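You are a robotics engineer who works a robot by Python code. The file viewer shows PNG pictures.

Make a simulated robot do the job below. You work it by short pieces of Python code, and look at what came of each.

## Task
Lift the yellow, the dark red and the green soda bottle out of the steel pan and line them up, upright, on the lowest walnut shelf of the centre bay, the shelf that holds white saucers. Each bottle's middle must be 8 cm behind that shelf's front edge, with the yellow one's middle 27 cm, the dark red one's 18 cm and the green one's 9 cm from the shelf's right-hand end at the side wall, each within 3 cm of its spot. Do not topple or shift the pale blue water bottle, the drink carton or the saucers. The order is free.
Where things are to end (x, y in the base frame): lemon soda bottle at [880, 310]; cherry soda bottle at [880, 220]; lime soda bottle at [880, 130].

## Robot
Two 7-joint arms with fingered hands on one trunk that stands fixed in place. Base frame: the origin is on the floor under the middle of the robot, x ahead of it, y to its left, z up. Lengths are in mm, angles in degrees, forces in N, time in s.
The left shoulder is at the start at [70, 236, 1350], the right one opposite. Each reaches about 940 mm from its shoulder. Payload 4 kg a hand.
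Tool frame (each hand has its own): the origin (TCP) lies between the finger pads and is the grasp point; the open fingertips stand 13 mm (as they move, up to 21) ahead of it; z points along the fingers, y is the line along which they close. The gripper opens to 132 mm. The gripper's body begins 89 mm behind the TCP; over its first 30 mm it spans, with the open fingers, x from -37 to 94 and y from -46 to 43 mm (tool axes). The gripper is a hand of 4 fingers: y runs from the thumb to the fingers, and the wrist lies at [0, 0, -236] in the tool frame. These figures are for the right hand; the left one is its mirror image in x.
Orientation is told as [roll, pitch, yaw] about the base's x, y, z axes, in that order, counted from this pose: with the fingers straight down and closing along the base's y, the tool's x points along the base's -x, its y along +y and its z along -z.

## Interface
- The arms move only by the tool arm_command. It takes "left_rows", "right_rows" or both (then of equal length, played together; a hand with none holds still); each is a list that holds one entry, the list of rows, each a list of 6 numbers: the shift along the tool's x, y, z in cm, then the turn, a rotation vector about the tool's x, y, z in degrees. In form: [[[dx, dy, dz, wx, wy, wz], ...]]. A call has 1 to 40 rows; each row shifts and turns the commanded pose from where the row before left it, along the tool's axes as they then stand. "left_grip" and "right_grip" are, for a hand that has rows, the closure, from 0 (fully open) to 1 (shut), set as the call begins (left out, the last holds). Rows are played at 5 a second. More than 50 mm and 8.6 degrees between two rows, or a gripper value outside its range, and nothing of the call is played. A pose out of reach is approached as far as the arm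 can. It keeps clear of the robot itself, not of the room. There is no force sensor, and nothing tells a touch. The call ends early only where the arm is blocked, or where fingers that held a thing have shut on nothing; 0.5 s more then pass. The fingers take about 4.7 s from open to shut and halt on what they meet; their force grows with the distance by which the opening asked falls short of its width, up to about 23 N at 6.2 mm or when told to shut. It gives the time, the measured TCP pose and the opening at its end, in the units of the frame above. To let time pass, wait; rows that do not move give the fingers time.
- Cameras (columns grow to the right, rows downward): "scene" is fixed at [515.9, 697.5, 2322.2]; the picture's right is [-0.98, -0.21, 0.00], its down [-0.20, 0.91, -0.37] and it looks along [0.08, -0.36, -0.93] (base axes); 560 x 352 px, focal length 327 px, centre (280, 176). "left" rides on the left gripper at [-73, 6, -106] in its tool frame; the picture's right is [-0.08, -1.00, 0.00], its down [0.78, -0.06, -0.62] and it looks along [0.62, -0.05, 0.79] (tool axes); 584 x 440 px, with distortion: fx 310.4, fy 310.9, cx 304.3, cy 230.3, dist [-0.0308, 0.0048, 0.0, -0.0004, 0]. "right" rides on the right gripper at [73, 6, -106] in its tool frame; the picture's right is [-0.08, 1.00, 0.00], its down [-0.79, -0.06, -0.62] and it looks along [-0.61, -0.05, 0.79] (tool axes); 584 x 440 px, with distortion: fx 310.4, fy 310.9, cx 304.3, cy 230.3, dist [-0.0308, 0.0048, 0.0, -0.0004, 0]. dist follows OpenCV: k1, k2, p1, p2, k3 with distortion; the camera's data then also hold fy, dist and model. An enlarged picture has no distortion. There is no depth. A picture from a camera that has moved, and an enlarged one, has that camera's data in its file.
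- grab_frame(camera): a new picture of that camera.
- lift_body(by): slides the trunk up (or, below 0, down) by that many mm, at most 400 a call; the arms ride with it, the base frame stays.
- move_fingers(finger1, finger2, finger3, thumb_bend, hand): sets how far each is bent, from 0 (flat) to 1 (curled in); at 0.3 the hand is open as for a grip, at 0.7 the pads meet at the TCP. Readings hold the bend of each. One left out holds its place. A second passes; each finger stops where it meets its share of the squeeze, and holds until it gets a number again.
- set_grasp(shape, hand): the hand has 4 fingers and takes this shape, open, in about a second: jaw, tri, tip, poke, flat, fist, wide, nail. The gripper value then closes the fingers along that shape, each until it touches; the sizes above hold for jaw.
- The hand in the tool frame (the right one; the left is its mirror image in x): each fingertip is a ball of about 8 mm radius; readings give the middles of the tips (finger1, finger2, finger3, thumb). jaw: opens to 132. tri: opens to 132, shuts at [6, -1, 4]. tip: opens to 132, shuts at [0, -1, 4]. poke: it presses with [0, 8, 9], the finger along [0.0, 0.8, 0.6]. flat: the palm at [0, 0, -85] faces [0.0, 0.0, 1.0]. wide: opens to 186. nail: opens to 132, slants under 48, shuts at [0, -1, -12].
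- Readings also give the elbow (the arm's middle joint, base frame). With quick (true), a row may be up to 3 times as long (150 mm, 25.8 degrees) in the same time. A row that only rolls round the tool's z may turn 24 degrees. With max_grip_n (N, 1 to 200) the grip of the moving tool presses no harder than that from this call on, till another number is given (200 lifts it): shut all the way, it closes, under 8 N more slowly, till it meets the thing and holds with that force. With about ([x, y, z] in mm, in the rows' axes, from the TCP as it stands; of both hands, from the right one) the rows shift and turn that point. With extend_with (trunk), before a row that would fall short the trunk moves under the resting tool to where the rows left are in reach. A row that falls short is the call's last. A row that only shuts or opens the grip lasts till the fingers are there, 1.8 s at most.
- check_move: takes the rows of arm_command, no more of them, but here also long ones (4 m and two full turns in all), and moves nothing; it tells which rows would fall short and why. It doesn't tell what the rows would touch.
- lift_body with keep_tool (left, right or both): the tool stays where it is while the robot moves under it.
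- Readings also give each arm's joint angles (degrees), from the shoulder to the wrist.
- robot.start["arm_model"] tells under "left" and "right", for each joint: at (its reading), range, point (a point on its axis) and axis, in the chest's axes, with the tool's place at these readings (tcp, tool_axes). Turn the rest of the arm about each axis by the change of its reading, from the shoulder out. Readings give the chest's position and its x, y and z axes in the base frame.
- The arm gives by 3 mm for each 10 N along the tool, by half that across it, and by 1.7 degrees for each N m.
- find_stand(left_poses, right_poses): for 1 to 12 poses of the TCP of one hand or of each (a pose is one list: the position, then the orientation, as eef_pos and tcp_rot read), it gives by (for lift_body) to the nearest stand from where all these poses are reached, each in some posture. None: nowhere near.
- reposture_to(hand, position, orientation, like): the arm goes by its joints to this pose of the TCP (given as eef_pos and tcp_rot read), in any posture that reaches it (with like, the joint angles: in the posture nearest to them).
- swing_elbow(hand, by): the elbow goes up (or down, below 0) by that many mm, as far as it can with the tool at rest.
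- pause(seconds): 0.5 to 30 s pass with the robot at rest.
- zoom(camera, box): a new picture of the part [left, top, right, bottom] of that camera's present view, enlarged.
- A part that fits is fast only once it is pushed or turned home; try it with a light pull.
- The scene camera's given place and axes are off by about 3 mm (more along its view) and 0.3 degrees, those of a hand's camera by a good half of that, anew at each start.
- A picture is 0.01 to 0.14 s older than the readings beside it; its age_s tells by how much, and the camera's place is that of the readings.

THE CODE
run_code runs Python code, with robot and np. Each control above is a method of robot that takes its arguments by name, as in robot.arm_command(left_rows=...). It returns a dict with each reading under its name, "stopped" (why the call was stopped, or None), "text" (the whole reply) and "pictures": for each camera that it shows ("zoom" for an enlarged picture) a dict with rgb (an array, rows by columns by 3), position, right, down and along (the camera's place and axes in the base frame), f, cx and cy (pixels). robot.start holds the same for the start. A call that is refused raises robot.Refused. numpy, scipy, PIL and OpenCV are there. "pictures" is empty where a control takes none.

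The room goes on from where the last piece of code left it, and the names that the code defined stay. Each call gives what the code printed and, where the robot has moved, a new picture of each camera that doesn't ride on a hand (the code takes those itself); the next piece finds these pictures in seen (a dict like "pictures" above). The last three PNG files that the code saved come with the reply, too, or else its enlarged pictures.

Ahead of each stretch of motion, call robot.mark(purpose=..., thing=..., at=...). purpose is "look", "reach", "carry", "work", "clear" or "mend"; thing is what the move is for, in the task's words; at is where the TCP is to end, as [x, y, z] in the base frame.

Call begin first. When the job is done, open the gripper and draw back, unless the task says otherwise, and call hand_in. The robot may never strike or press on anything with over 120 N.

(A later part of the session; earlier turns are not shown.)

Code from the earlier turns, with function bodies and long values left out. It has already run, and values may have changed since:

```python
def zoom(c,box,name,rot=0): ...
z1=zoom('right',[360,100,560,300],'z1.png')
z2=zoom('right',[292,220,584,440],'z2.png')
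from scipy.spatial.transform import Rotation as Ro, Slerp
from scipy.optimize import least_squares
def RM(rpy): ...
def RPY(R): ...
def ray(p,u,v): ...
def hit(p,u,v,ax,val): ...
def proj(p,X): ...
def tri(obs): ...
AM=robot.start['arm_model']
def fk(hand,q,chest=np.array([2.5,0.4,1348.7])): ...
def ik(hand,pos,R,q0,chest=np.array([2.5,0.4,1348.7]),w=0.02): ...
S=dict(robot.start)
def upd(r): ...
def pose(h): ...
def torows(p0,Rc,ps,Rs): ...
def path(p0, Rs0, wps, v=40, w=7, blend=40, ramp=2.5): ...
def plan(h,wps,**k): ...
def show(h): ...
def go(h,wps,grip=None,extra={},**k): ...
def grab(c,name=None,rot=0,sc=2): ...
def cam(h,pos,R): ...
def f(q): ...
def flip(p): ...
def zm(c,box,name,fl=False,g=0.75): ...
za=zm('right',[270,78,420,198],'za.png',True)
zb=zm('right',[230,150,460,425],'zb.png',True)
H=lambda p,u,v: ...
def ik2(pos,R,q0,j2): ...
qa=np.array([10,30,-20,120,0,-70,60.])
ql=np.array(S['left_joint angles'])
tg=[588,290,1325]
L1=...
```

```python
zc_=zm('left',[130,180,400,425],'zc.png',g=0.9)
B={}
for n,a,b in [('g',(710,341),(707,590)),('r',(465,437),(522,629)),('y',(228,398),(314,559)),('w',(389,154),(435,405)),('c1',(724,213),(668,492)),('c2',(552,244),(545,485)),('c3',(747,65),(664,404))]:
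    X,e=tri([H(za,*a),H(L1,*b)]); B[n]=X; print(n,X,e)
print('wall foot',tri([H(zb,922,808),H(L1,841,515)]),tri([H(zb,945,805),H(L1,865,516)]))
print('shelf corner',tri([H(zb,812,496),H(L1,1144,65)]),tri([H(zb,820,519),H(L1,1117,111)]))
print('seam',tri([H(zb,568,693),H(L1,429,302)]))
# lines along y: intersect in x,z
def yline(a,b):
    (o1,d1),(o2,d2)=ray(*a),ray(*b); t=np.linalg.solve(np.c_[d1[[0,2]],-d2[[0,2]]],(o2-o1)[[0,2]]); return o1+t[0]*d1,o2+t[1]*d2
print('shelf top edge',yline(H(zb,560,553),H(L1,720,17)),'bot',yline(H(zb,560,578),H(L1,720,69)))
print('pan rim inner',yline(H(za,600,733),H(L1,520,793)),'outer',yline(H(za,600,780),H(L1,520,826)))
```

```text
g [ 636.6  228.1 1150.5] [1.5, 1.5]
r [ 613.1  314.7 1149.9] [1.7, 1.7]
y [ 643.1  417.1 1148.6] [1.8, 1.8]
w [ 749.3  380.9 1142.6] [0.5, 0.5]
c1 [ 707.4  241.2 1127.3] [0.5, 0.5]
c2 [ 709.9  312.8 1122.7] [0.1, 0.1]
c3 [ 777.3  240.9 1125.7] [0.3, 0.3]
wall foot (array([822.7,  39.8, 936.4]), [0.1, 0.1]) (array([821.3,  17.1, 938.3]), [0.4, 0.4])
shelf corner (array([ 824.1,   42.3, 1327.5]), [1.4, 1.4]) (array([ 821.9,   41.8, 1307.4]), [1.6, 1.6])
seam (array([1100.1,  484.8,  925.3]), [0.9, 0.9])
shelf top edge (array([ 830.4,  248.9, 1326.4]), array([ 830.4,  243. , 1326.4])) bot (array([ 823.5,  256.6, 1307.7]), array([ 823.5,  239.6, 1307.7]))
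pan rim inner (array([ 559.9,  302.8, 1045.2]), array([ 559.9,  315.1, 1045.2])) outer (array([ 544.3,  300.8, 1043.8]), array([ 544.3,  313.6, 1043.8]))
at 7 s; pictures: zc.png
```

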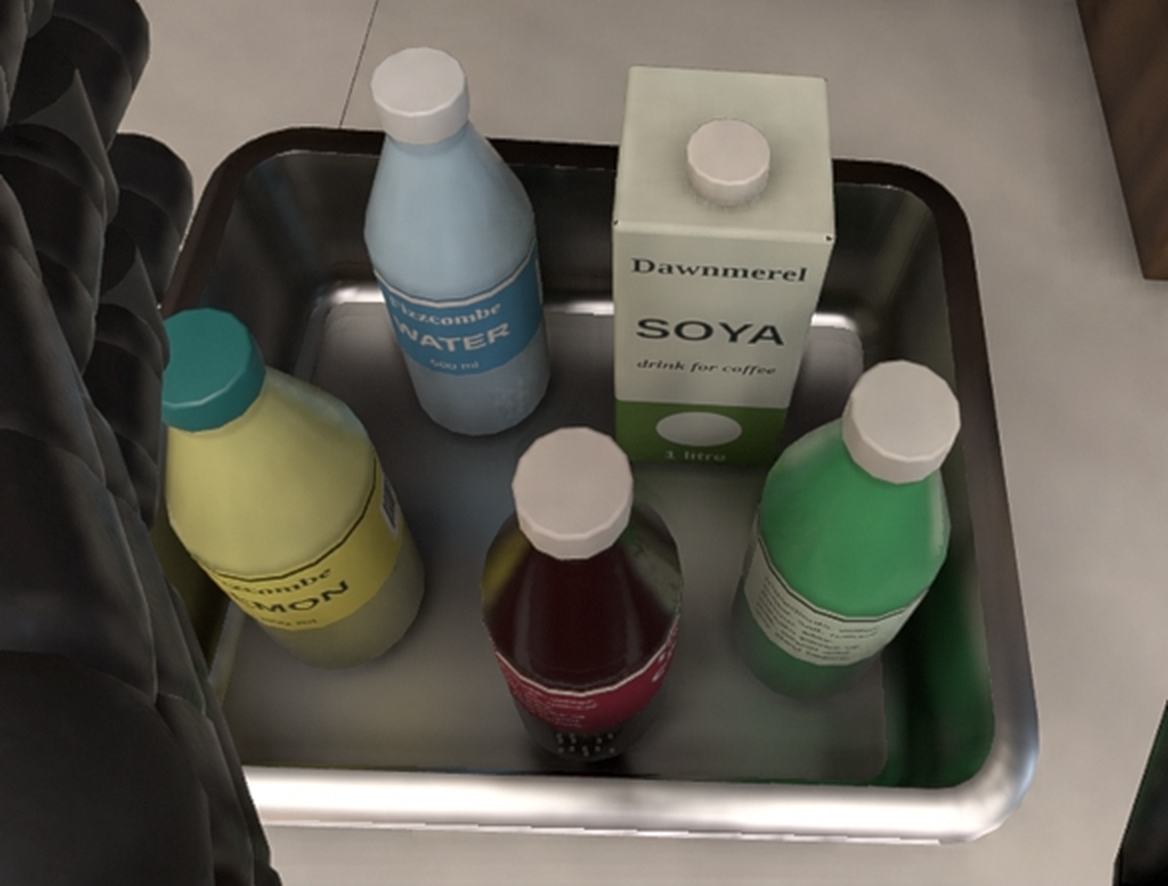

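```python
for n,a,b in [('g',(710,341),(905,408)),('r',(465,437),(573,479)),('y',(228,398),(204,356)),('w',(389,154),(417,80))]:
    X,e=tri([H(za,*a),H(zc_,*b)]); B[n]=hit(*H(zc_,*b),2,1149.5 if n!='w' else X[2]); print(n,X,e,B[n])
def sil(p,u,v,c):
    o,d=ray(p,u,v); t=((c[:2]-o[:2])@d[:2])/(d[:2]@d[:2]); X=o+t*d; return round(np.linalg.norm(X[:2]-c[:2]),1),round(X[2],1)
def cyl(p,u,v,c,r):
    o,d=ray(p,u,v); m=o[:2]-c[:2]; a=d[:2]@d[:2]; b=m@d[:2]; t=(-b-np.sqrt(b*b-a*(m@m-r*r)))/a; return (o+t*d)
for uv in [(513,485),(634,485),(481,595),(684,585),(497,665),(672,660),(520,722)]: print('red sil',uv,sil(*H(zc_,*uv),B['r']))
for uv in [(364,235),(536,225),(551,370),(410,392)]: print('water sil',uv,sil(*H(zc_,*uv),B['w']))
for uv in [(762,490),(733,620),(945,570),(880,655)]: print('green sil',uv,sil(*H(zc_,*uv),B['g']))
print('green label top/bot/base',[cyl(*H(zc_,*uv),B['g'],32.5) for uv in [(840,618),(825,665),(812,697)]],'cap bot',cyl(*H(zc_,893,483),B['g'],15.5))
print('red label top/bot/base',[cyl(*H(zc_,*uv),B['r'],32.5) for uv in [(585,692),(586,729),(588,758)]],'cap bot',cyl(*H(zc_,575,558),B['r'],15.5))
print('carton base',hit(*H(zc_,700,464),0,708))
for z in (1030,1040): print('rim',z,[hit(*H(zc_,*uv),2,z) for uv in [(600,832),(600,778),(560,141),(1000,450),(190,240)]])
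print('finger discs',[ (RM(S['left_tcp_rot']).T@(o-np.array(S['left_eef_pos'])),RM(S['left_tcp_rot']).T@d) for o,d in []])
Rl=RM(S['left_tcp_rot']); pl=np.array(S['left_eef_pos'])
for uv,x in [((140,275),-33),((80,290),-32),((200,275),-32),((70,393),-35),((168,385),-34),((1005,448),-11),((1062,470),-10),((1025,574),-13),((1107,610),-12),((1085,870),-12),((830,830),0)]:
    o,d=ray(*H(L1,*uv)); o=Rl.T@(o-pl); d=Rl.T@d; print(uv,o+d*(x-o[0])/d[0])
```

```text
g [ 636.4  227.6 1151.4] [1.1, 1.1] [ 636.1  227.5 1149.5]
r [ 613.1  314.5 1150. ] [1.6, 1.6] [ 611.7  315.2 1149.5]
y [ 641.4  414.7 1151.4] [1.5, 1.5] [ 640.9  416.1 1149.5]
w [ 749.6  381.1 1142.5] [0.4, 0.4] [ 749.   381.  1142.5]
red sil (513, 485) (np.float64(14.9), np.float64(1155.8))
red sil (634, 485) (np.float64(15.6), np.float64(1145.6))
red sil (481, 595) (np.float64(30.1), np.float64(1092.9))
red sil (684, 585) (np.float64(32.0), np.float64(1077.0))
red sil (497, 665) (np.float64(32.5), np.float64(1018.7))
red sil (672, 660) (np.float64(31.7), np.float64(984.6))
red sil (520, 722) (np.float64(31.6), np.float64(921.4))
water sil (364, 235) (np.float64(31.3), np.float64(1068.0))
water sil (536, 225) (np.float64(33.6), np.float64(1050.7))
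water sil (551, 370) (np.float64(33.2), np.float64(923.6))
water sil (410, 392) (np.float64(33.9), np.float64(937.7))
green sil (762, 490) (np.float64(31.6), np.float64(1065.2))
green sil (733, 620) (np.float64(28.8), np.float64(910.0))
green sil (945, 570) (np.float64(32.9), np.float64(1080.6))
green sil (880, 655) (np.float64(32.3), np.float64(974.5))
green label top/bot/base [array([ 604.1,  233. , 1063.4]), array([ 603.7,  229.2, 1005.5]), array([603.6, 226.9, 954.9])] cap bot [ 620.7  229.  1134.6]
red label top/bot/base [array([ 579.5,  311.2, 1064.1]), array([ 579.3,  312.3, 1009.4]), array([579.3, 312.9, 955. ])] cap bot [ 596.3  313.6 1135.3]
carton base [708.  273.3 930.6]
rim 1030 [array([ 547. ,  304.4, 1030. ]), array([ 561.7,  305.7, 1030. ]), array([ 816.4,  346. , 1030. ]), array([ 678.3,  162.3, 1030. ]), array([ 752.5,  490.1, 1030. ])]
rim 1040 [array([ 545.9,  304.2, 1040. ]), array([ 560.3,  305.5, 1040. ]), array([ 808.4,  344.7, 1040. ]), array([ 673.8,  165.7, 1040. ]), array([ 746.2,  485.2, 1040. ])]
finger discs []
(140, 275) [-33.   72.4 -17.1]
(80, 290) [-32.   79.  -21.4]
(200, 275) [-32.   65.6 -13.4]
(70, 393) [-35.   58.4 -52.1]
(168, 385) [-34.   50.8 -48. ]
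(1005, 448) [-11.  -73.3 -16.3]
(1062, 470) [-10.  -82.4 -20.6]
(1025, 574) [-13.  -57.7 -49.6]
(1107, 610) [-12.  -67.3 -54.5]
(1085, 870) [-12.  -44.4 -85.9]
(830, 830) [  0.  -25.8 -78. ]
at 7 s; pictures: none, as the robot has not moved
```

```python
def xline(a,b):
    (o1,d1),(o2,d2)=ray(*a),ray(*b); t=np.linalg.solve(np.c_[d1[[1,2]],-d2[[1,2]]],(o2-o1)[[1,2]]); return o1+t[0]*d1,o2+t[1]*d2
print('right rim outer',xline(H(za,1004,400),H(zc_,1000,450)),'inner',xline(H(za,968,400),H(zc_,972,560)))
print('left rim outer',xline(H(za,297,330),H(zc_,172,280)),'inner',xline(H(za,318,330),H(zc_,200,280)))
for n,uvs in [('g',[(712,480),(860,405),(880,432),(722,510),(705,410),(770,358)]),('y',[(262,565),(250,535),(388,442),(412,468)]),('r',[(487,590),(625,485),(650,517)])]:
    print(n,[tuple(map(float,sil(*H(za,*uv),B[n]))) for uv in uvs])
Rg=RM([0,-75,-15])
def tcp_for(c,R,z,depth=5):
    f=R[:,2].copy(); f[2]=0; f/=np.linalg.norm(f); return np.array([c[0],c[1],z])-depth*f
g=tcp_for(B['r'],Rg,1080)
p0,Rc=pose('left')
keys=[(g+[-10,3,100],Rg),(g,Rg),(g+[0,0,130],Rg),(g+[10,0,260],Rg),(np.array([720,250,1500.]),Rg),(np.array([885,220,1490.]),Rg),(np.array([885,220,1474.]),Rg),(np.array([740,250,1480.]),Rg),(np.array([630,227,1200.]),RM([0,-75,0])),(np.array([630,227,1080.]),RM([0,-75,0])),(np.array([640,227,1340.]),RM([0,-75,0])),(np.array([720,140,1500.]),RM([0,-75,0])),(np.array([885,130,1474.]),RM([0,-75,0]))]
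print(robot.check_move(left_rows=[torows(p0,Rc,[k[0] for k in keys],[k[1] for k in keys])])['text'])
q=np.array(S['left_joint angles'])
ps,Rs=path(p0,Rc,keys)
for i,(p,R) in enumerate(zip(ps,Rs)):
    q,e=ik('left',p,R,q)
    if i%3==0: print(p,q,round(e,1),fk('left',q)[2][3])
```

```text
right rim outer (array([ 675.9,  163.7, 1034. ]), array([ 676.5,  163.7, 1034. ])) inner (array([ 679.6,  178.7, 1031.3]), array([ 635. ,  178.7, 1031.3]))
left rim outer (array([ 764.5,  495.3, 1022.1]), array([ 737.9,  495.3, 1022.1])) inner (array([ 763. ,  484.4, 1021.8]), array([ 738.8,  484.4, 1021.8]))
g [(25.6, 1096.4), (30.4, 1079.6), (31.1, 1060.3), (29.0, 1080.5), (13.6, 1127.0), (13.8, 1127.9)]
y [(29.0, 1081.1), (24.5, 1096.1), (32.1, 1078.7), (32.1, 1059.2)]
r [(24.8, 1088.7), (33.0, 1078.2), (32.7, 1055.3)]
left hand would fall short: row 2, 10, 13 (row 2: joint 2, 7 at its end (1 is at the shoulder); short by 34.0 mm and 1.0 degrees; another posture of the arm reaches the last pose; with extend_with the robot looks for a place from which the rows are in reach)
left fingertips at the last pose, as now bent (base frame): [[896.0, 204.0, 1495.0], [890.0, 204.0, 1473.0], [884.0, 204.0, 1451.0], [889.0, 54.0, 1473.0]]
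[ 589.   292.9 1309.3] [ -11.4  120.9   12.6  140.2  -21.3  -44.7 -133.1] 0.0 [ 136.4  529.2 1524.1]
[ 595.8  314.8 1200. ] [ -27.4  126.   -13.9  131.9   37.1  -32.  -172. ] 0.0 [ 188.1  520.3 1511.3]
[ 605.8  316.8 1100. ] [ -59.8  147.   -17.2  118.7   72.7  -37.6 -172. ] 4.3 [ 332.4  431.7 1468.1]
[ 607.3  316.5 1198.4] [ -36.9  147.   -22.3  127.7   58.2  -32.9 -163.4] 0.0 [ 264.1  433.9 1560. ]
[ 616.   315.8 1317.4] [ -10.8  147.   -19.7  129.5   31.4  -22.6 -145.1] 0.0 [ 152.1  432.7 1624.6]
[ 666.7  284.3 1417.3] [  -6.4  147.    -1.8  119.     9.2  -13.2 -129.4] 0.0 [ 133.4  424.6 1635. ]
[ 737.   247.8 1495.9] [ -16.1  147.    18.4  100.9   -5.9   -3.5 -125.1] 0.0 [ 180.8  415.5 1626.3]
[ 852.9  225.8 1491.9] [ -44.   147.    47.3   73.6  -18.3    1.1 -139.5] 0.0 [ 296.1  404.5 1553.7]
[ 815.5  234.4 1476.9] [ -51.7  135.2   67.8   83.7  -30.6   -7.8 -151.1] 0.0 [ 286.7  458.8 1506.1]
[ 724.5  246.8 1440.5] [ -46.7  122.    67.1  107.3  -36.2  -19.1 -146.2] 0.0 [ 230.   514.1 1483.8]
[ 680.8  237.6 1329.4] [ -53.4  118.2   61.8  123.2  -32.2  -40.2 -142.3] 0.0 [ 230.1  527.9 1450.3]
[ 638.1  228.7 1218.1] [ -64.2  119.7   51.6  131.5  -12.5  -62.2 -151. ] 0.0 [ 252.9  524.2 1416.6]
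[ 630.1  227.  1105. ] [ -66.   147.    13.   124.    49.7  -69.4 -169.8] 1.5 [ 352.1  418.  1442. ]
[ 633.8  227.  1179.6] [ -58.6  129.3   31.9  130.5    9.9  -66.1 -156.4] 0.0 [ 282.8  493.  1448.4]
[ 638.4  227.  1299.2] [ -45.4  127.8   51.5  131.9  -45.2  -52.8 -116.3] 0.0 [ 248.9  494.2 1499. ]
[ 671.7  192.5 1403.5] [ -38.2  137.6   59.2  120.7  -55.4  -37.2 -108.8] 0.0 [ 252.3  449.  1555.7]
[ 725.7  143.8 1490.3] [ -44.9  147.    74.4   99.9  -61.4  -29.7 -117.2] 0.0 [ 293.2  398.5 1561.7]
[ 837.8  132.9 1481.4] [ -66.   147.    91.    82.3  -47.6  -34.8 -146.5] 32.0 [ 351.5  397.6 1475.8]
at 7 s; pictures: scene
```

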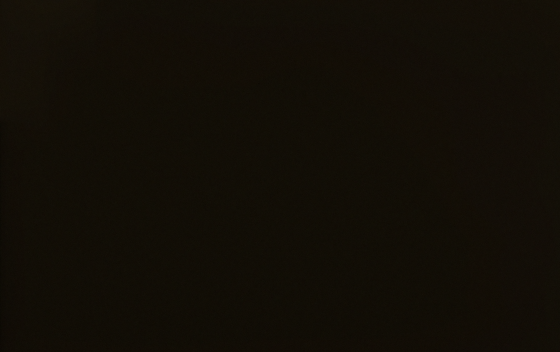

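```python
rgL=np.array(AM['left']['range'])
def ikm(pos,R,q0,dz):
    ch=np.array([2.5,0.4,1348.7+dz])
    def f(q):
        p,Rq,_=fk('left',q,ch); m=np.minimum(q-rgL[:,0],rgL[:,1]-q)
        return np.r_[p-pos,300*Ro.from_matrix(Rq@R.T).as_rotvec(),0.05*np.maximum(0,35-m),0.003*(q-q0)]
    s=least_squares(f,np.clip(q0,rgL[:,0]+1,rgL[:,1]-1),bounds=(rgL[:,0],rgL[:,1])); q=s.x
    return q,np.linalg.norm(s.fun[:6]),np.minimum(q-rgL[:,0],rgL[:,1]-q).min()
K=[('r hov',[600,316,1200],-15),('r',[607,316,1075],-15),('r up',[615,316,1320],-15),('pre',[740,260,1490],-15),('r pl',[885,220,1471],-15),('g',[631,227,1075],0),('g up',[640,227,1320],0),('g pre',[740,130,1490],0),('g pl',[885,130,1471],0),('y',[636,416,1075],0),('y15',[636,416,1075],15),('y pl',[885,310,1471],-15)]
for dz in (-80,-140,-200):
    print('dz',dz); q=np.array(S['left_joint angles'])
    for n,p,yw in K:
        q,e,m=ikm(np.array(p,float),RM([0,-75,yw]),q,dz); print('  ',n,q,round(e,1),round(m),fk('left',q)[2][3]+[0,0,dz])
print(robot.find_stand(left_poses=[p+[0,-75,yw] for n,p,yw in K])['text'])
```

```text
dz -80
   r hov [  -3.8  119.8  -13.7  132.8   11.2  -23.7 -161.1] 0.0 11 [ 111.3  539.9 1433.3]
   r [ -44.3  137.7  -15.3  125.2   56.8  -32.6 -172. ] 0.1 0 [ 267.1  474.6 1428.6]
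   r up [   6.2  115.5    5.5  126.9  -18.   -12.8 -146.7] 0.0 17 [  84.6  546.9 1424.3]
   pre [ -32.7  132.    60.2   89.2  -38.     0.4 -144.7] 0.0 15 [ 219.3  474.6 1474. ]
   r pl [ -61.8  147.    88.9   57.6  -39.5   -3.3 -166.8] 16.3 0 [ 342.   397.6 1415.2]
   g [ -53.9  144.1   15.9  129.2   22.4  -68.5 -149.1] 0.1 3 [ 318.9  431.7 1414.3]
   g up [ -34.1  129.5   57.4  127.6  -56.   -37.2 -110.9] 0.0 16 [ 219.3  485.8 1460.1]
   g pre [ -52.1  147.    92.9   89.4  -66.9  -29.6 -131.4] 21.7 0 [ 312.1  397.6 1460.7]
   g pl [ -66.   147.    94.6   74.8  -41.9  -29.4 -156.3] 74.5 0 [ 350.7  397.7 1397.6]
   y [ -38.6  126.1  -11.8  119.2   39.3  -37.6 -164.7] 0.0 7 [ 218.5  519.  1406.7]
   y15 [ -42.9  128.3    0.4  123.1   22.   -60.  -150.8] 0.0 19 [ 239.7  507.1 1406.2]
   y pl [ -55.7  147.    72.5   46.4  -33.8   13.6 -164.5] 0.7 0 [ 329.2  398.8 1435.6]
dz -140
   r hov [   7.5  116.8   -8.3  132.2   -5.7  -18.8 -152.9] 0.0 12 [  81.   546.9 1364.6]
   r [ -23.4  124.   -12.6  129.8   30.7  -27.5 -169.2] 0.0 3 [ 173.   526.5 1370.4]
   r up [   4.5  114.3   18.8  122.2  -29.    -6.7 -143.2] 0.0 22 [  87.6  547.  1363.7]
   pre [ -31.   137.1   62.9   79.2  -42.3    7.  -146.2] 0.0 10 [ 223.1  450.4 1436.8]
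   r pl [ -57.5  147.    88.2   56.4  -40.3   -1.2 -166.1] 39.5 0 [ 330.6  397.6 1374.6]
   g [ -50.4  130.2   34.9  132.7  -13.9  -64.  -135.2] 0.0 11 [ 269.7  488.4 1341.7]
   g up [ -29.5  130.8   60.9  122.6  -59.3  -28.6 -112.1] 0.0 16 [ 204.9  479.8 1417.8]
   g pre [ -47.4  147.    92.4   84.7  -65.2  -24.4 -135.5] 39.1 0 [ 296.   397.6 1419.4]
   g pl [ -61.5  147.    94.2   72.6  -42.9  -25.8 -156.5] 93.5 0 [ 339.9  397.7 1359. ]
   y [ -22.   124.2  -14.5  123.    24.7  -34.5 -159.1] 0.0 13 [ 168.7  526.4 1373.3]
   y15 [ -29.8  118.9    6.4  126.6   -1.8  -56.  -145. ] 0.0 17 [ 182.1  537.  1342.7]
   y pl [ -53.9  147.    78.8   44.7  -38.4   12.  -168.4] 24.7 0 [ 322.4  398.1 1386.4]
dz -200
   r hov [  11.7  114.6    1.7  129.4  -19.4  -12.8 -146.5] 0.0 15 [  71.2  550.1 1298.4]
   r [  -7.1  120.3  -11.9  131.6   12.6  -24.  -161.2] 0.0 11 [ 121.3  537.9 1314. ]
   r up [  -1.3  114.8   34.1  115.7  -38.3   -0.8 -142. ] 0.0 28 [  99.5  542.7 1310.4]
   pre [ -27.4  144.8   59.    66.9  -42.6   16.4 -146.2] 0.0 2 [ 221.7  413.  1408. ]
   r pl [ -53.7  147.    87.5   55.2  -40.5    0.6 -165.5] 65.5 0 [ 319.2  397.6 1331.3]
   g [ -44.4  129.3   45.1  133.5  -39.3  -56.5 -117.1] 0.0 10 [ 251.9  489.4 1303.6]
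   g up [ -23.7  133.7   61.   116.   -59.9  -20.1 -114.2] 0.0 13 [ 188.   467.  1381.3]
   g pre [ -43.5  147.    92.    80.3  -63.3  -20.1 -139.4] 60.2 0 [ 281.4  397.5 1374.1]
   g pl [ -57.4  147.    93.7   70.4  -43.2  -22.4 -156.9] 115.3 0 [ 328.6  397.6 1317.7]
   y [ -32.4   87.6   36.1  124.4  -22.3  -31.6 -169.9] 0.0 2 [  93.9  582.6 1139.5]
   y15 [ -23.4  111.1   18.7  127.5  -26.3  -51.5 -137.9] 0.0 16 [ 150.7  555.2 1261.2]
   y pl [ -50.3  147.    78.5   44.5  -38.6   12.3 -167.6] 51.6 0 [ 311.   398.1 1341.7]
by: 100.0
at 7 s; pictures: scene
```

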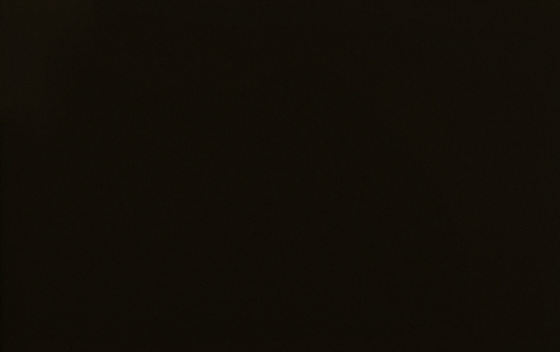

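```python
q=np.array([10,30,-20,120,0,-70,90.])
for n,p,yw in K:
    q,e,m=ikm(np.array(p,float),RM([0,-75,yw]),q,0); print('  ',n,q,round(e,1),round(m),fk('left',q)[2][3])
ql=np.array(S['left_joint angles'])
hp=np.array([[x,y,z] for x in(-40,40) for y in(-85,82) for z in(-40,13)]+[[x,y,z] for x in(-100,40) for y in(-46,43) for z in(-89,-138)],float)
for tgt,j2 in [([597,318,1270],25),([597,318,1270],40),([597,318,1300],35)]:
    q,e=ik2(np.array(tgt,float),Rg,qa,j2); print(tgt,q,e)
    for t in np.linspace(0,1,9):
        p,R,pts=fk('left',ql+(q-ql)*t); W=p+hp@R.T; print('  ',round(t,2),p,'min z',W[:,2].min().round(),'max x',W[:,0].max().round(),'min y',W[:,1].min().round(),'elbow',pts[3])
```

```text
r hov [  2.9  35.1  22.3 129.3 -55.8 -32.  156.6] 0.0 15 [ 113.9  444.5 1074.1]
   r [ -3.9  12.7  26.1 118.3 -49.6 -27.7 122.8] 0.0 26 [  76.3  324.6 1012.4]
   r up [ 30.2  31.7  23.9 125.2 -84.  -35.8 172. ] 16.5 0 [ 240.8  428.4 1114.7]
   pre [ 73.5  26.2  -2.2  89.5 -84.  -48.8 172. ] 10.6 0 [ 378.6  386.9 1291.1]
   r pl [ 79.6  15.9  -9.4  59.3 -49.6 -47.8 136.4] 0.0 34 [ 405.8  324.8 1319.8]
   g [ 33.7  55.3 -71.4 121.1  42.9 -51.1 132.6] 0.0 23 [ 202.2  503.5 1170.3]
   g up [ 33.1  14.6 -20.2 131.2  49.6 -86.   65.1] 0.0 13 [ 280.2  312.1 1081.8]
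   g pre [ 67.1   4.5 -26.3  99.8  32.7 -90.9  84.1] 0.0 24 [ 401.2  247.9 1240.4]
   g pl [ 79.4   8.5 -27.6  65.6 -22.3 -63.9 137.6] 0.0 32 [ 415.1  271.8 1313.5]
   y [ -0.   11.8  29.3 112.3 -38.3 -33.1 116.4] 0.0 32 [  98.1  321.3 1012.6]
   y15 [ -3.4  11.9  12.8 116.7  -0.9 -41.3 103.2] 0.0 27 [  81.3  313.5 1009.7]
   y pl [ 79.4  11.7  15.6  54.3 -48.2 -57.3 111.3] 0.0 35 [ 408.4  313.6 1317.1]
[597, 318, 1270] [ 22.   29.6  27.9 130.2 -84.  -35.6 171.7] 0.20806853129325323
   0.0 [ 585.7  287.8 1328.3] min z 1286.0 max x 609.0 min y 203.0 elbow [ 137.1  508.5 1554.8]
   0.12 [ 586.7  324.3 1346.5] min z 1260.0 max x 620.0 min y 234.0 elbow [ 115.9  547.  1497.8]
   0.25 [ 585.   356.6 1353.9] min z 1270.0 max x 619.0 min y 306.0 elbow [ 102.8  571.9 1432.5]
   0.38 [ 582.6  381.8 1351.1] min z 1263.0 max x 612.0 min y 293.0 elbow [  99.2  582.1 1362.7]
   0.5 [ 581.4  396.8 1339.6] min z 1261.0 max x 609.0 min y 312.0 elbow [ 105.6  577.1 1292.6]
   0.62 [ 582.4  399.1 1322.2] min z 1234.0 max x 617.0 min y 293.0 elbow [ 121.3  557.2 1226.4]
   0.75 [ 586.   387.1 1302.2] min z 1216.0 max x 622.0 min y 289.0 elbow [ 145.1  523.1 1167.9]
   0.88 [ 591.4  359.9 1283.5] min z 1195.0 max x 631.0 min y 268.0 elbow [ 174.6  476.5 1120.5]
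   1.0 [ 597.1  318.  1269.9] min z 1228.0 max x 640.0 min y 230.0 elbow [ 206.8  419.2 1086.7]
[597, 318, 1270] [ 19.1  34.1  25.8 130.4 -78.  -34.  172. ] 1.3138625762479597
   0.0 [ 585.7  287.8 1328.3] min z 1286.0 max x 609.0 min y 203.0 elbow [ 137.1  508.5 1554.8]
   0.12 [ 586.9  321.5 1343.2] min z 1257.0 max x 621.0 min y 231.0 elbow [ 117.2  545.6 1500.4]
   0.25 [ 585.8  351.1 1348.5] min z 1265.0 max x 620.0 min y 302.0 elbow [ 104.3  570.3 1438.4]
   0.38 [ 584.2  373.9 1345. ] min z 1257.0 max x 615.0 min y 286.0 elbow [  99.4  581.6 1371.9]
   0.5 [ 583.5  387.5 1334. ] min z 1257.0 max x 610.0 min y 303.0 elbow [ 103.3  579.1 1304.6]
   0.62 [ 584.5  389.7 1317.8] min z 1230.0 max x 619.0 min y 287.0 elbow [ 115.5  562.9 1240. ]
   0.75 [ 587.7  379.2 1299.5] min z 1214.0 max x 624.0 min y 283.0 elbow [ 135.1  533.6 1181.5]
   0.88 [ 592.4  355.3 1282.3] min z 1194.0 max x 632.0 min y 264.0 elbow [ 160.4  492.3 1132.1]
   1.0 [ 597.4  318.3 1269.4] min z 1227.0 max x 641.0 min y 230.0 elbow [ 189.1  440.8 1094.2]
[597, 318, 1300] [  35.3    7.     8.7  130.5   84.  -115.     0.2] 2.729538568272744
   0.0 [ 585.7  287.8 1328.3] min z 1286.0 max x 609.0 min y 203.0 elbow [ 137.1  508.5 1554.8]
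   0.12 [ 593.3  310.5 1428.3] min z 1342.0 max x 610.0 min y 219.0 elbow [ 110.7  554.6 1482.4]
   0.25 [ 574.1  375.3 1505. ] min z 1412.0 max x 617.0 min y 302.0 elbow [  99.5  578.9 1398.2]
   0.38 [ 541.7  459.9 1530. ] min z 1390.0 max x 602.0 min y 347.0 elbow [ 105.8  579.6 1310.7]
   0.5 [ 516.   531.5 1496.8] min z 1373.0 max x 584.0 min y 407.0 elbow [ 129.   556.7 1228.7]
   0.62 [ 513.1  559.8 1423.6] min z 1326.0 max x 581.0 min y 392.0 elbow [ 165.7  511.8 1160.1]
   0.75 [ 535.4  528.3 1344.7] min z 1259.0 max x 588.0 min y 370.0 elbow [ 210.4  448.  1111.5]
   0.88 [ 570.7  440.2 1296. ] min z 1209.0 max x 610.0 min y 321.0 elbow [ 256.1  369.5 1086.7]
   1.0 [ 597.4  316.9 1299.9] min z 1258.0 max x 640.0 min y 229.0 elbow [ 295.1  281.9 1086.9]
at 7 s; pictures: none, as the robot has not moved
```

```python
rgS=rgL.copy(); rgS[5]=[-95,95]
def ikm(pos,R,q0,dz):
    ch=np.array([2.5,0.4,1348.7+dz])
    def f(q):
        p,Rq,_=fk('left',q,ch); m=np.minimum(q-rgS[:,0],rgS[:,1]-q)
        return np.r_[p-pos,300*Ro.from_matrix(Rq@R.T).as_rotvec(),0.003*np.maximum(0,40-m)**2,0.003*(q-q0)]
    s=least_squares(f,np.clip(q0,rgL[:,0]+1,rgL[:,1]-1),bounds=(rgL[:,0],rgL[:,1])); q=s.x
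    return q,np.linalg.norm(s.fun[:6]),np.minimum(q-rgS[:,0],rgS[:,1]-q).min()
K2=[('r',[607,316,1075]),('r hov',[605,316,1200]),('r up',[625,305,1320]),('pre',[745,230,1490]),('r pl',[885,220,1471]),('g',[631,227,1075]),('g up',[645,220,1320]),('g pre',[745,135,1490]),('g pl',[885,130,1471]),('y',[636,416,1075]),('y up',[650,405,1320]),('y pre',[745,325,1490]),('y pl',[885,310,1471])]
print([k for k,_ in K2])
for dz in (0,90):
  for pt in (-75,-80):
    for yw in (0,-10):
        out=[]
        for n,p in K2:
            q,e,m=ikm(np.array(p,float),RM([0,pt,yw]),np.array([40,40,-20,110,0,-60,130.]),dz); out.append(round(m) if e<1 else -1)
        print(dz,pt,yw,out)
```

```text
['r', 'r hov', 'r up', 'pre', 'r pl', 'g', 'g up', 'g pre', 'g pl', 'y', 'y up', 'y pre', 'y pl']
0 -75 0 [20, 10, -1, 5, 34, 23, 10, 5, 31, 31, -1, 5, 37]
0 -75 -10 [23, 14, -1, -1, 37, 22, -1, 7, 32, 36, 2, -1, 38]
0 -80 0 [22, 10, -1, 13, 37, 25, 12, 11, 34, 32, 10, 13, 41]
0 -80 -10 [23, 14, -1, 10, 38, 25, -1, 16, 34, 36, 10, 6, 39]
90 -75 0 [32, 16, 13, 14, 37, 34, 13, 12, 34, 38, 23, 14, 41]
90 -75 -10 [33, 20, 13, 10, 39, 34, 16, 17, 35, 38, 18, 6, 39]
90 -80 0 [34, 18, 12, 22, 40, 36, 13, 17, 37, 38, 23, 26, 42]
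90 -80 -10 [36, 21, 15, 18, 40, 36, 15, 25, 37, 38, 26, 15, 39]
at 7 s; pictures: none, as the robot has not moved
```

```python
Rg=RM([0,-80,-12]); tg=[603,317,1280]
robot.mark(purpose='reach',thing='dark red soda bottle',at=tg)
upd(robot.lift_body(by=90,keep_tool='both')); show('left'); show('right')
dz=S['chest position'][2]-1348.7
qh,e,m=ikm(np.array(tg,float),Rg,np.array([10,30,10,128,-40,-40,145.]),dz); print(qh,e,m)
ql=np.array(S['left_joint angles']); ch=np.array([2.5,0.4,1348.7+dz]); lo=[]
for t in np.linspace(0,1,9):
    p,R,pts=fk('left',ql+(qh-ql)*t,ch); W=p+hp@R.T; lo.append(W[:,2].min()); print('  ',round(t,2),p,'min z',W[:,2].min().round(),'max x',W[:,0].max().round())
if min(lo)>1185 and e<1 and not S['stopped']:
    upd(robot.reposture_to(hand='left',position=tg,orientation=[0,-80,-12],like=[float(x) for x in qh])); show('left')
    L2=grab('left','l.png'); R2=grab('right','r.png',180)
```

```text
t 8.2 stopped None left [587.5, 289.7, 1324.0] [-0.7, -74.9, 0.5] w 132.2 q [-15.1, 123.8, 14.3, 141.5, -22.0, -49.3, -129.1] elbow [151.7, 521.1, 1563.1] chest [2.3, 1.1, 1377.1]
t 8.2 stopped None right [313.5, -31.8, 1649.2] [19.0, -10.8, 4.8] w 131.9 q [168.4, 20.5, -123.5, 76.3, 82.8, 106.0, -144.8] elbow [152.6, -332.9, 1704.9] chest [2.3, 1.1, 1377.1]
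[ 10.   29.   25.3 131.8 -61.8 -37.  157.9] 0.24612402984703016 12.194175957790634
   0.0 [ 585.1  287.6 1326.5] min z 1284.0 max x 608.0
   0.12 [ 587.8  316.3 1338.6] min z 1252.0 max x 622.0
   0.25 [ 588.4  341.7 1343.1] min z 1259.0 max x 621.0
   0.38 [ 588.3  361.4 1340.4] min z 1252.0 max x 619.0
   0.5 [ 588.5  373.5 1331.5] min z 1252.0 max x 612.0
   0.62 [ 590.   376.1 1318.5] min z 1230.0 max x 622.0
   0.75 [ 593.1  367.9 1303.7] min z 1217.0 max x 626.0
   0.88 [ 597.7  348.2 1289.8] min z 1200.0 max x 631.0
   1.0 [ 603.1  317.  1279.9] min z 1238.0 max x 639.0
t 14.7 stopped None left [601.8, 316.5, 1278.9] [-0.7, -80.2, -11.4] w 132.2 q [-10.2, 73.4, 10.7, 134.0, -15.9, -31.3, 172.2] elbow [84.0, 570.2, 1281.1] chest [2.2, 1.5, 1376.8]
at 15 s; pictures: scene, l.png, r.png
```

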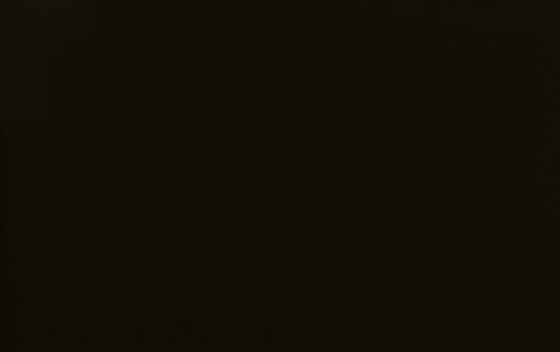

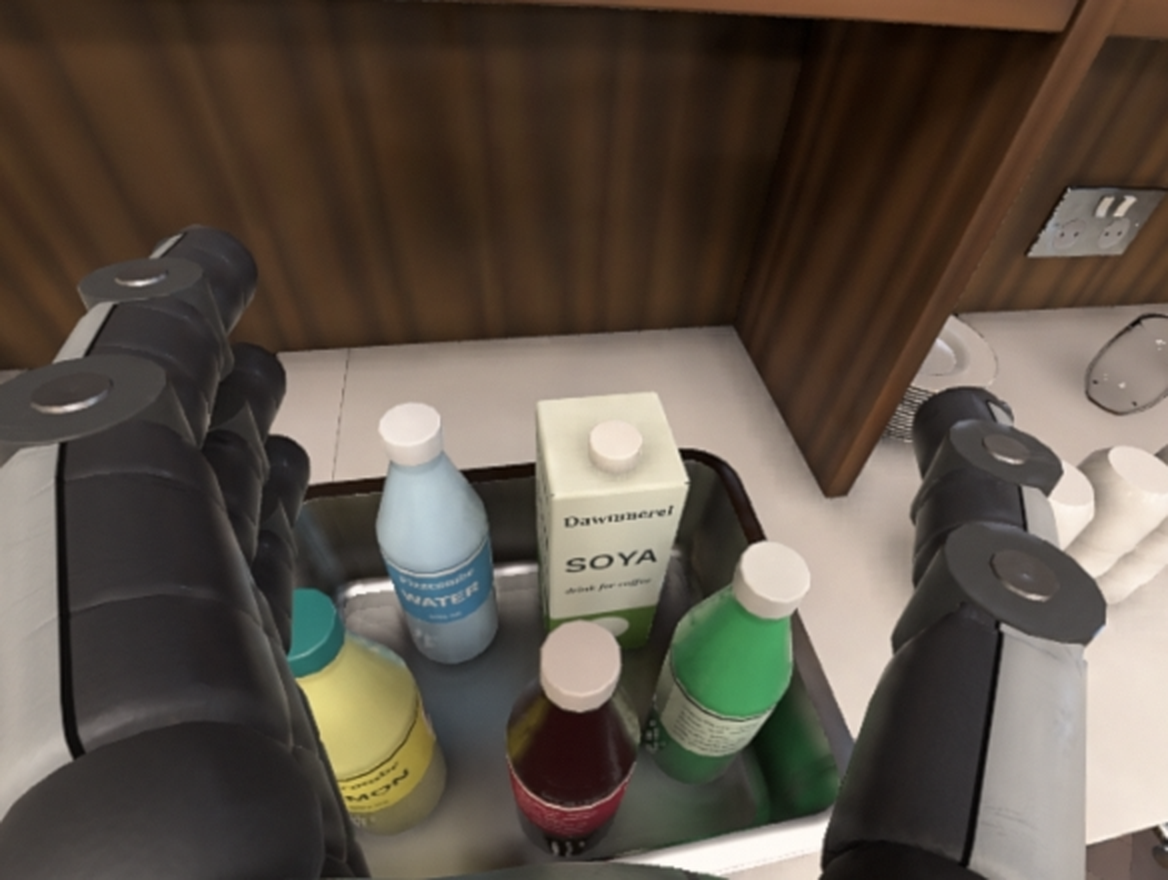

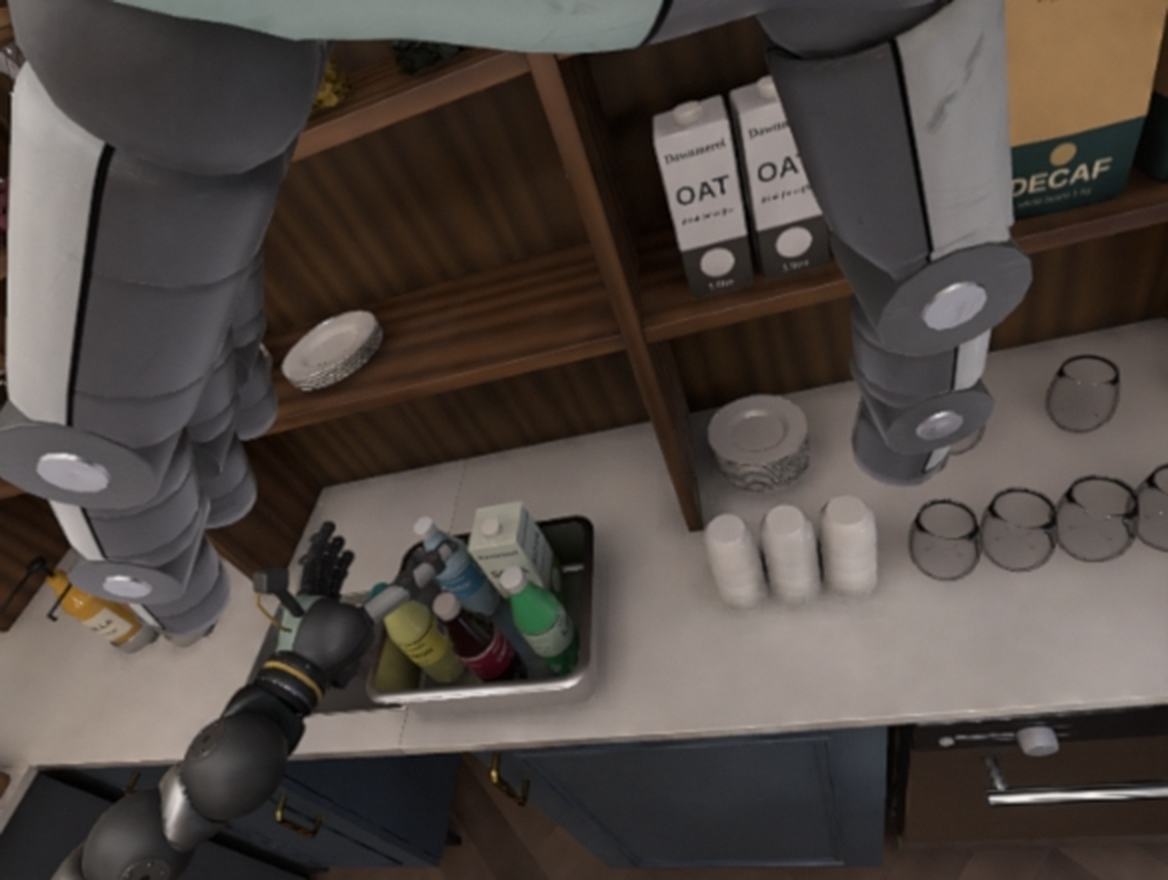

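```python
for n,a,b,c in [('g',(710,341),(905,408),(775,571)),('r',(465,437),(573,479),(581,656)),('w',(389,154),(417,80),(409,424))]:
    print(n,tri([H(za,*a),H(zc_,*b),H(L2,*c)]),hit(*H(L2,*c),2,B[n][2]))
print('shelf bot corner',tri([H(zb,820,519),H(L1,1117,111),H(L2,1063,32)]),'foot',tri([H(zb,922,808),H(L1,841,515),H(L2,826,497)]))
Rg=RM([0,-80,-10])
g=tcp_for(B['r'],Rg,1076)
keys=[(g+[0,0,100],Rg),(g,Rg),(g+[0,0,130],Rg),(g+[20,-10,260],Rg),(np.array([745,240,1495.]),Rg),(np.array([885,220,1490.]),Rg),(np.array([885,220,1472.]),Rg)]
rows=plan('left',keys); print(len(rows)); print(robot.check_move(left_rows=[rows])['text'])
for dz in (28,95):
    q=np.array(S['left_joint angles']); ps,Rs=path(*pose('left'),keys)
    for i,(p,R) in enumerate(zip(ps,Rs)):
        q,e,m=ikm(p,R,q,dz)
        if i%2==0: print(dz,p,q,round(e,1),round(m))
print(S['trunk travel left (down, up)'])
```

```text
g (array([ 636. ,  227.5, 1151.6]), [1.3, 0.9, 0.5]) [ 636.5  226.4 1149.5]
r (array([ 612.7,  314.4, 1150.1]), [2.0, 1.3, 0.7]) [ 612.2  314.4 1149.5]
w (array([ 747.7,  379.6, 1145.1]), [0.3, 1.0, 0.7]) [ 751.2  379.7 1142.5]
shelf bot corner (array([ 822.4,   42.1, 1307.7]), [2.1, 1.0, 1.1]) foot (array([822. ,  39.7, 938.1]), [0.4, 0.9, 1.0])
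23
every row is in reach
left fingertips at the last pose, as now bent (base frame): [[908.0, 292.0, 1494.0], [904.0, 292.0, 1471.0], [900.0, 293.0, 1449.0], [878.0, 145.0, 1471.0]]
28 [ 602.6  316.4 1263.3] [  7.5  25.9  25.9 131.5 -59.2 -36.9 152.8] 0.2 12
28 [ 605.8  316.1 1193.3] [  1.3  11.2  28.1 127.6 -52.2 -35.7 130.7] 0.1 16
28 [ 606.8  316.  1115.5] [ -7.6  10.5  22.5 120.9 -37.  -26.4 117.1] 0.0 23
28 [ 606.8  316.  1114.4] [ -7.7  10.6  22.3 120.8 -36.7 -26.2 117. ] 0.0 23
28 [ 607.4  315.7 1192.2] [  1.5  10.5  27.9 127.5 -51.7 -36.3 129.8] 0.1 17
28 [ 616.5  311.2 1269.2] [ 11.1  23.6  23.5 130.4 -59.2 -41.7 151.4] 0.1 14
28 [ 634.8  301.5 1342.5] [ 27.2  32.   16.5 128.  -70.7 -45.2 170.2] 0.8 2
28 [ 676.6  278.2 1403. ] [ 45.2  23.2  12.5 118.1 -82.5 -53.7 172. ] 2.2 0
28 [ 720.7  253.6 1462.3] [ 58.4  20.2   5.6 106.  -81.  -58.9 170.2] 1.2 2
28 [ 779.6  235.1 1493.6] [ 63.2   5.3  12.5  93.3 -61.9 -69.3 137.6] 0.1 22
28 [ 856.6  224.1 1491. ] [ 68.6  14.5  -5.7  76.7 -42.1 -54.7 133.7] 0.0 38
28 [ 885.  220. 1472.] [ 69.8  16.  -11.4  70.6 -36.2 -48.7 132.3] 0.0 39
95 [ 602.6  316.4 1263.3] [  0.6  14.   28.  127.7 -52.8 -33.5 133.6] 0.1 16
95 [ 605.8  316.1 1193.3] [ -6.5  10.   24.  122.  -39.9 -27.6 118.6] 0.0 22
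95 [ 606.8  316.  1115.5] [-12.3  13.4  16.1 113.1 -26.3 -16.6 111.2] 0.0 31
95 [ 606.8  316.  1114.4] [-12.4  13.7  15.8 113.  -25.9 -16.4 111.3] 0.0 31
95 [ 607.4  315.7 1192.2] [ -6.6  10.2  23.2 121.8 -38.7 -27.8 118.3] 0.0 22
95 [ 616.5  311.2 1269.2] [  3.8  11.1  26.6 127.  -51.9 -38.1 130.7] 0.0 17
95 [ 634.8  301.5 1342.5] [ 14.9  22.   20.7 127.8 -58.6 -44.4 149.3] 0.1 16
95 [ 676.6  278.2 1403. ] [ 31.   21.5  13.9 121.2 -65.7 -51.8 156.1] 0.3 16
95 [ 720.7  253.6 1462.3] [ 45.4  14.4  11.4 111.1 -69.7 -59.9 153.6] 0.4 14
95 [ 779.6  235.1 1493.6] [ 52.5  10.9   6.7  98.8 -54.  -61.7 137.7] 0.0 30
95 [ 856.6  224.1 1491. ] [ 59.3  15.6  -6.6  81.9 -36.3 -51.2 130.6] 0.0 39
95 [ 885.  220. 1472.] [ 60.8  16.2 -11.1  75.2 -30.6 -45.9 128.2] 0.0 39
[-857.0, 83.0]
at 15 s; pictures: scene
```

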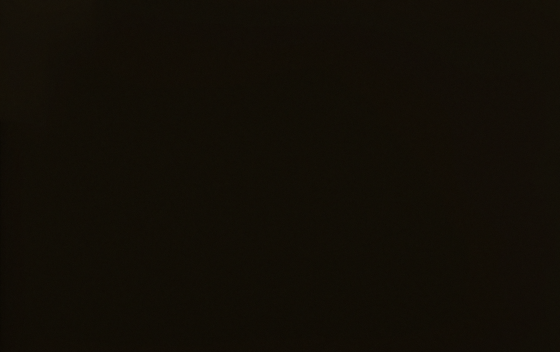

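```python
B['r'][:2]=[612.3,314.6]; B['g'][:2]=[636.3,227.0]
Rg=RM([0,-80,-13]); g=tcp_for(B['r'],Rg,1074,depth=3)
robot.mark(purpose='reach',thing='dark red soda bottle',at=[float(x) for x in g])
go('left',[(g+[0,0,88],Rg)],grip=0.38,v=18)
L3=grab('left','l.png'); print(S['left_fingertips'],S['left_bend'],S['left_width'])
z=zm('right',[290,70,450,200],'z.png',True)
```

```text
t 16.8 stopped None left [610.7, 316.7, 1163.1] [0.9, -79.7, -13.8] w 80.4 q [-12.5, 60.1, -3.2, 125.7, -1.3, -23.6, 147.7] elbow [62.5, 534.1, 1195.1] chest [2.5, 1.4, 1376.5]
[[-23.0, 47.7, 4.6], [0.4, 47.4, 5.0], [22.5, 48.7, 5.2], [0.0, -49.6, 3.7]] [0.46, 0.46, 0.46, 0.46] 80.4
at 17 s; pictures: scene, l.png, z.png
```

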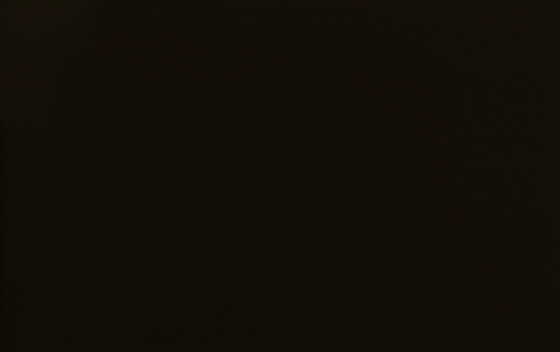

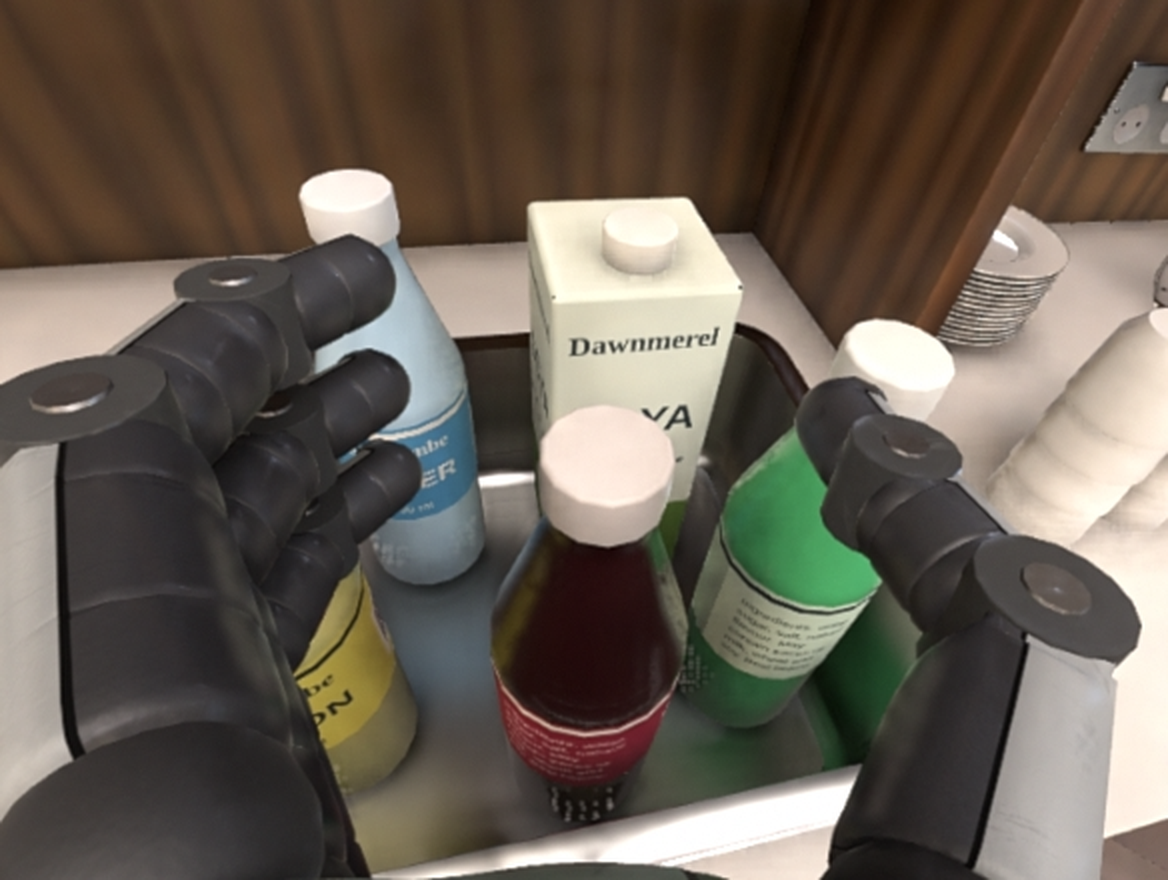

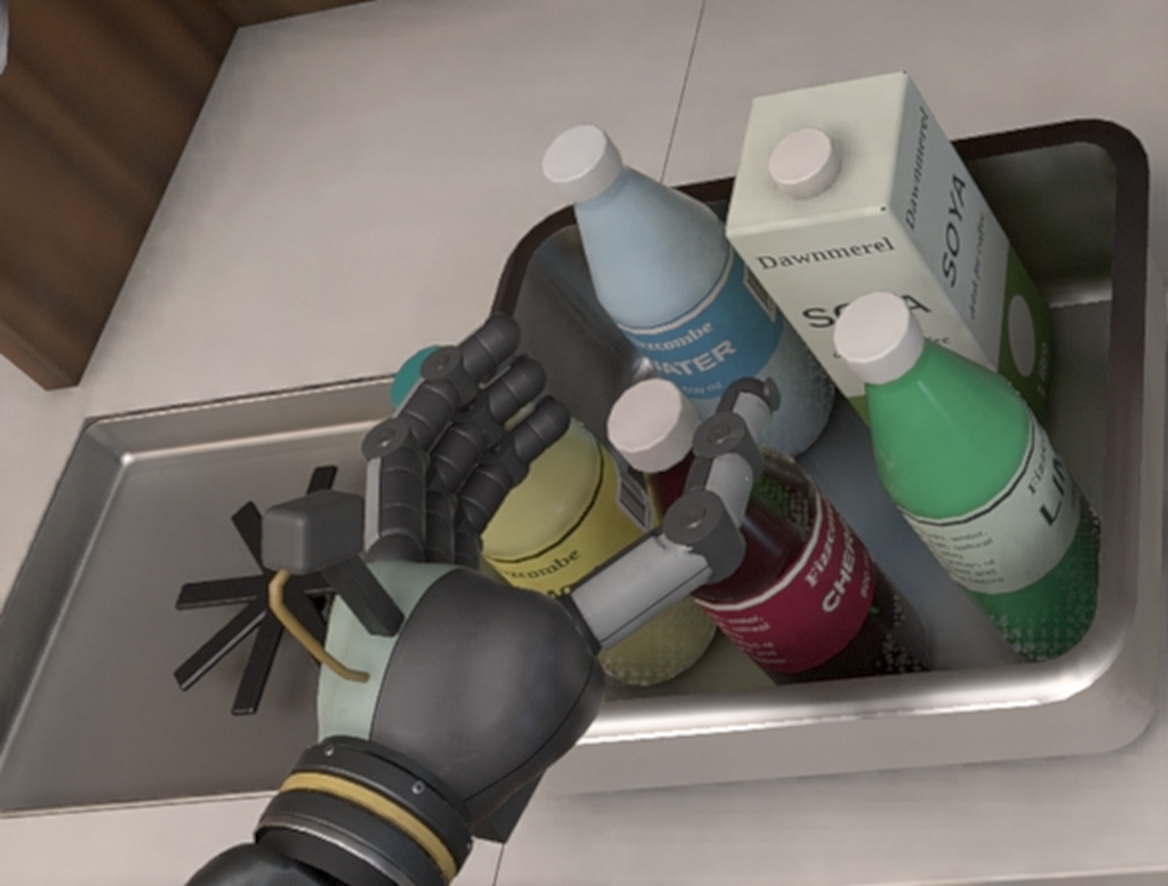

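```python
X,e=tri([H(za,465,437),H(zc_,573,479),H(L2,581,656),H(L3,607,457)]); c=hit(*H(L3,607,457),2,1150); print(X,e,c)
if np.linalg.norm(c[:2]-B['r'][:2])<4:
    B['r'][:2]=(c[:2]+B['r'][:2])/2
    g=tcp_for(B['r'],Rg,1073,depth=1)+Rg[:,1]*0.8
    go('left',[(g,Rg)],v=25)
    L4=grab('left','l0.png')
    upd(robot.arm_command(left_rows=[[[0]*6]],left_grip=1.0)); show('left'); print(S['left_fingertips'],S['left_bend'])
    L5=grab('left','l.png'); z=zm('right',[290,70,450,200],'z.png',True)
```

```text
[ 612.7  314.4 1149.5] [2.2, 1.2, 0.4, 1.0] [ 611.   314.3 1150. ]
t 18.5 stopped None left [609.6, 314.4, 1073.2] [0.8, -79.8, -13.7] w 80.5 q [-12.8, 51.4, -11.4, 116.2, 5.4, -14.6, 135.6] elbow [52.9, 502.7, 1154.9] chest [2.4, 1.3, 1376.9]
t 20.7 stopped None left [609.9, 314.3, 1072.0] [1.0, -79.8, -13.9] w 52.1 q [-12.7, 51.3, -11.5, 116.1, 5.4, -14.7, 135.5] elbow [51.1, 504.9, 1151.3] chest [2.6, 1.1, 1376.9]
[[-22.8, 29.9, 5.5], [0.7, 36.1, 4.9], [22.3, 37.2, 4.9], [0.5, -36.7, 2.7]] [0.57, 0.53, 0.53, 0.54]
at 21 s; pictures: scene, l0.png, l.png, z.png
```

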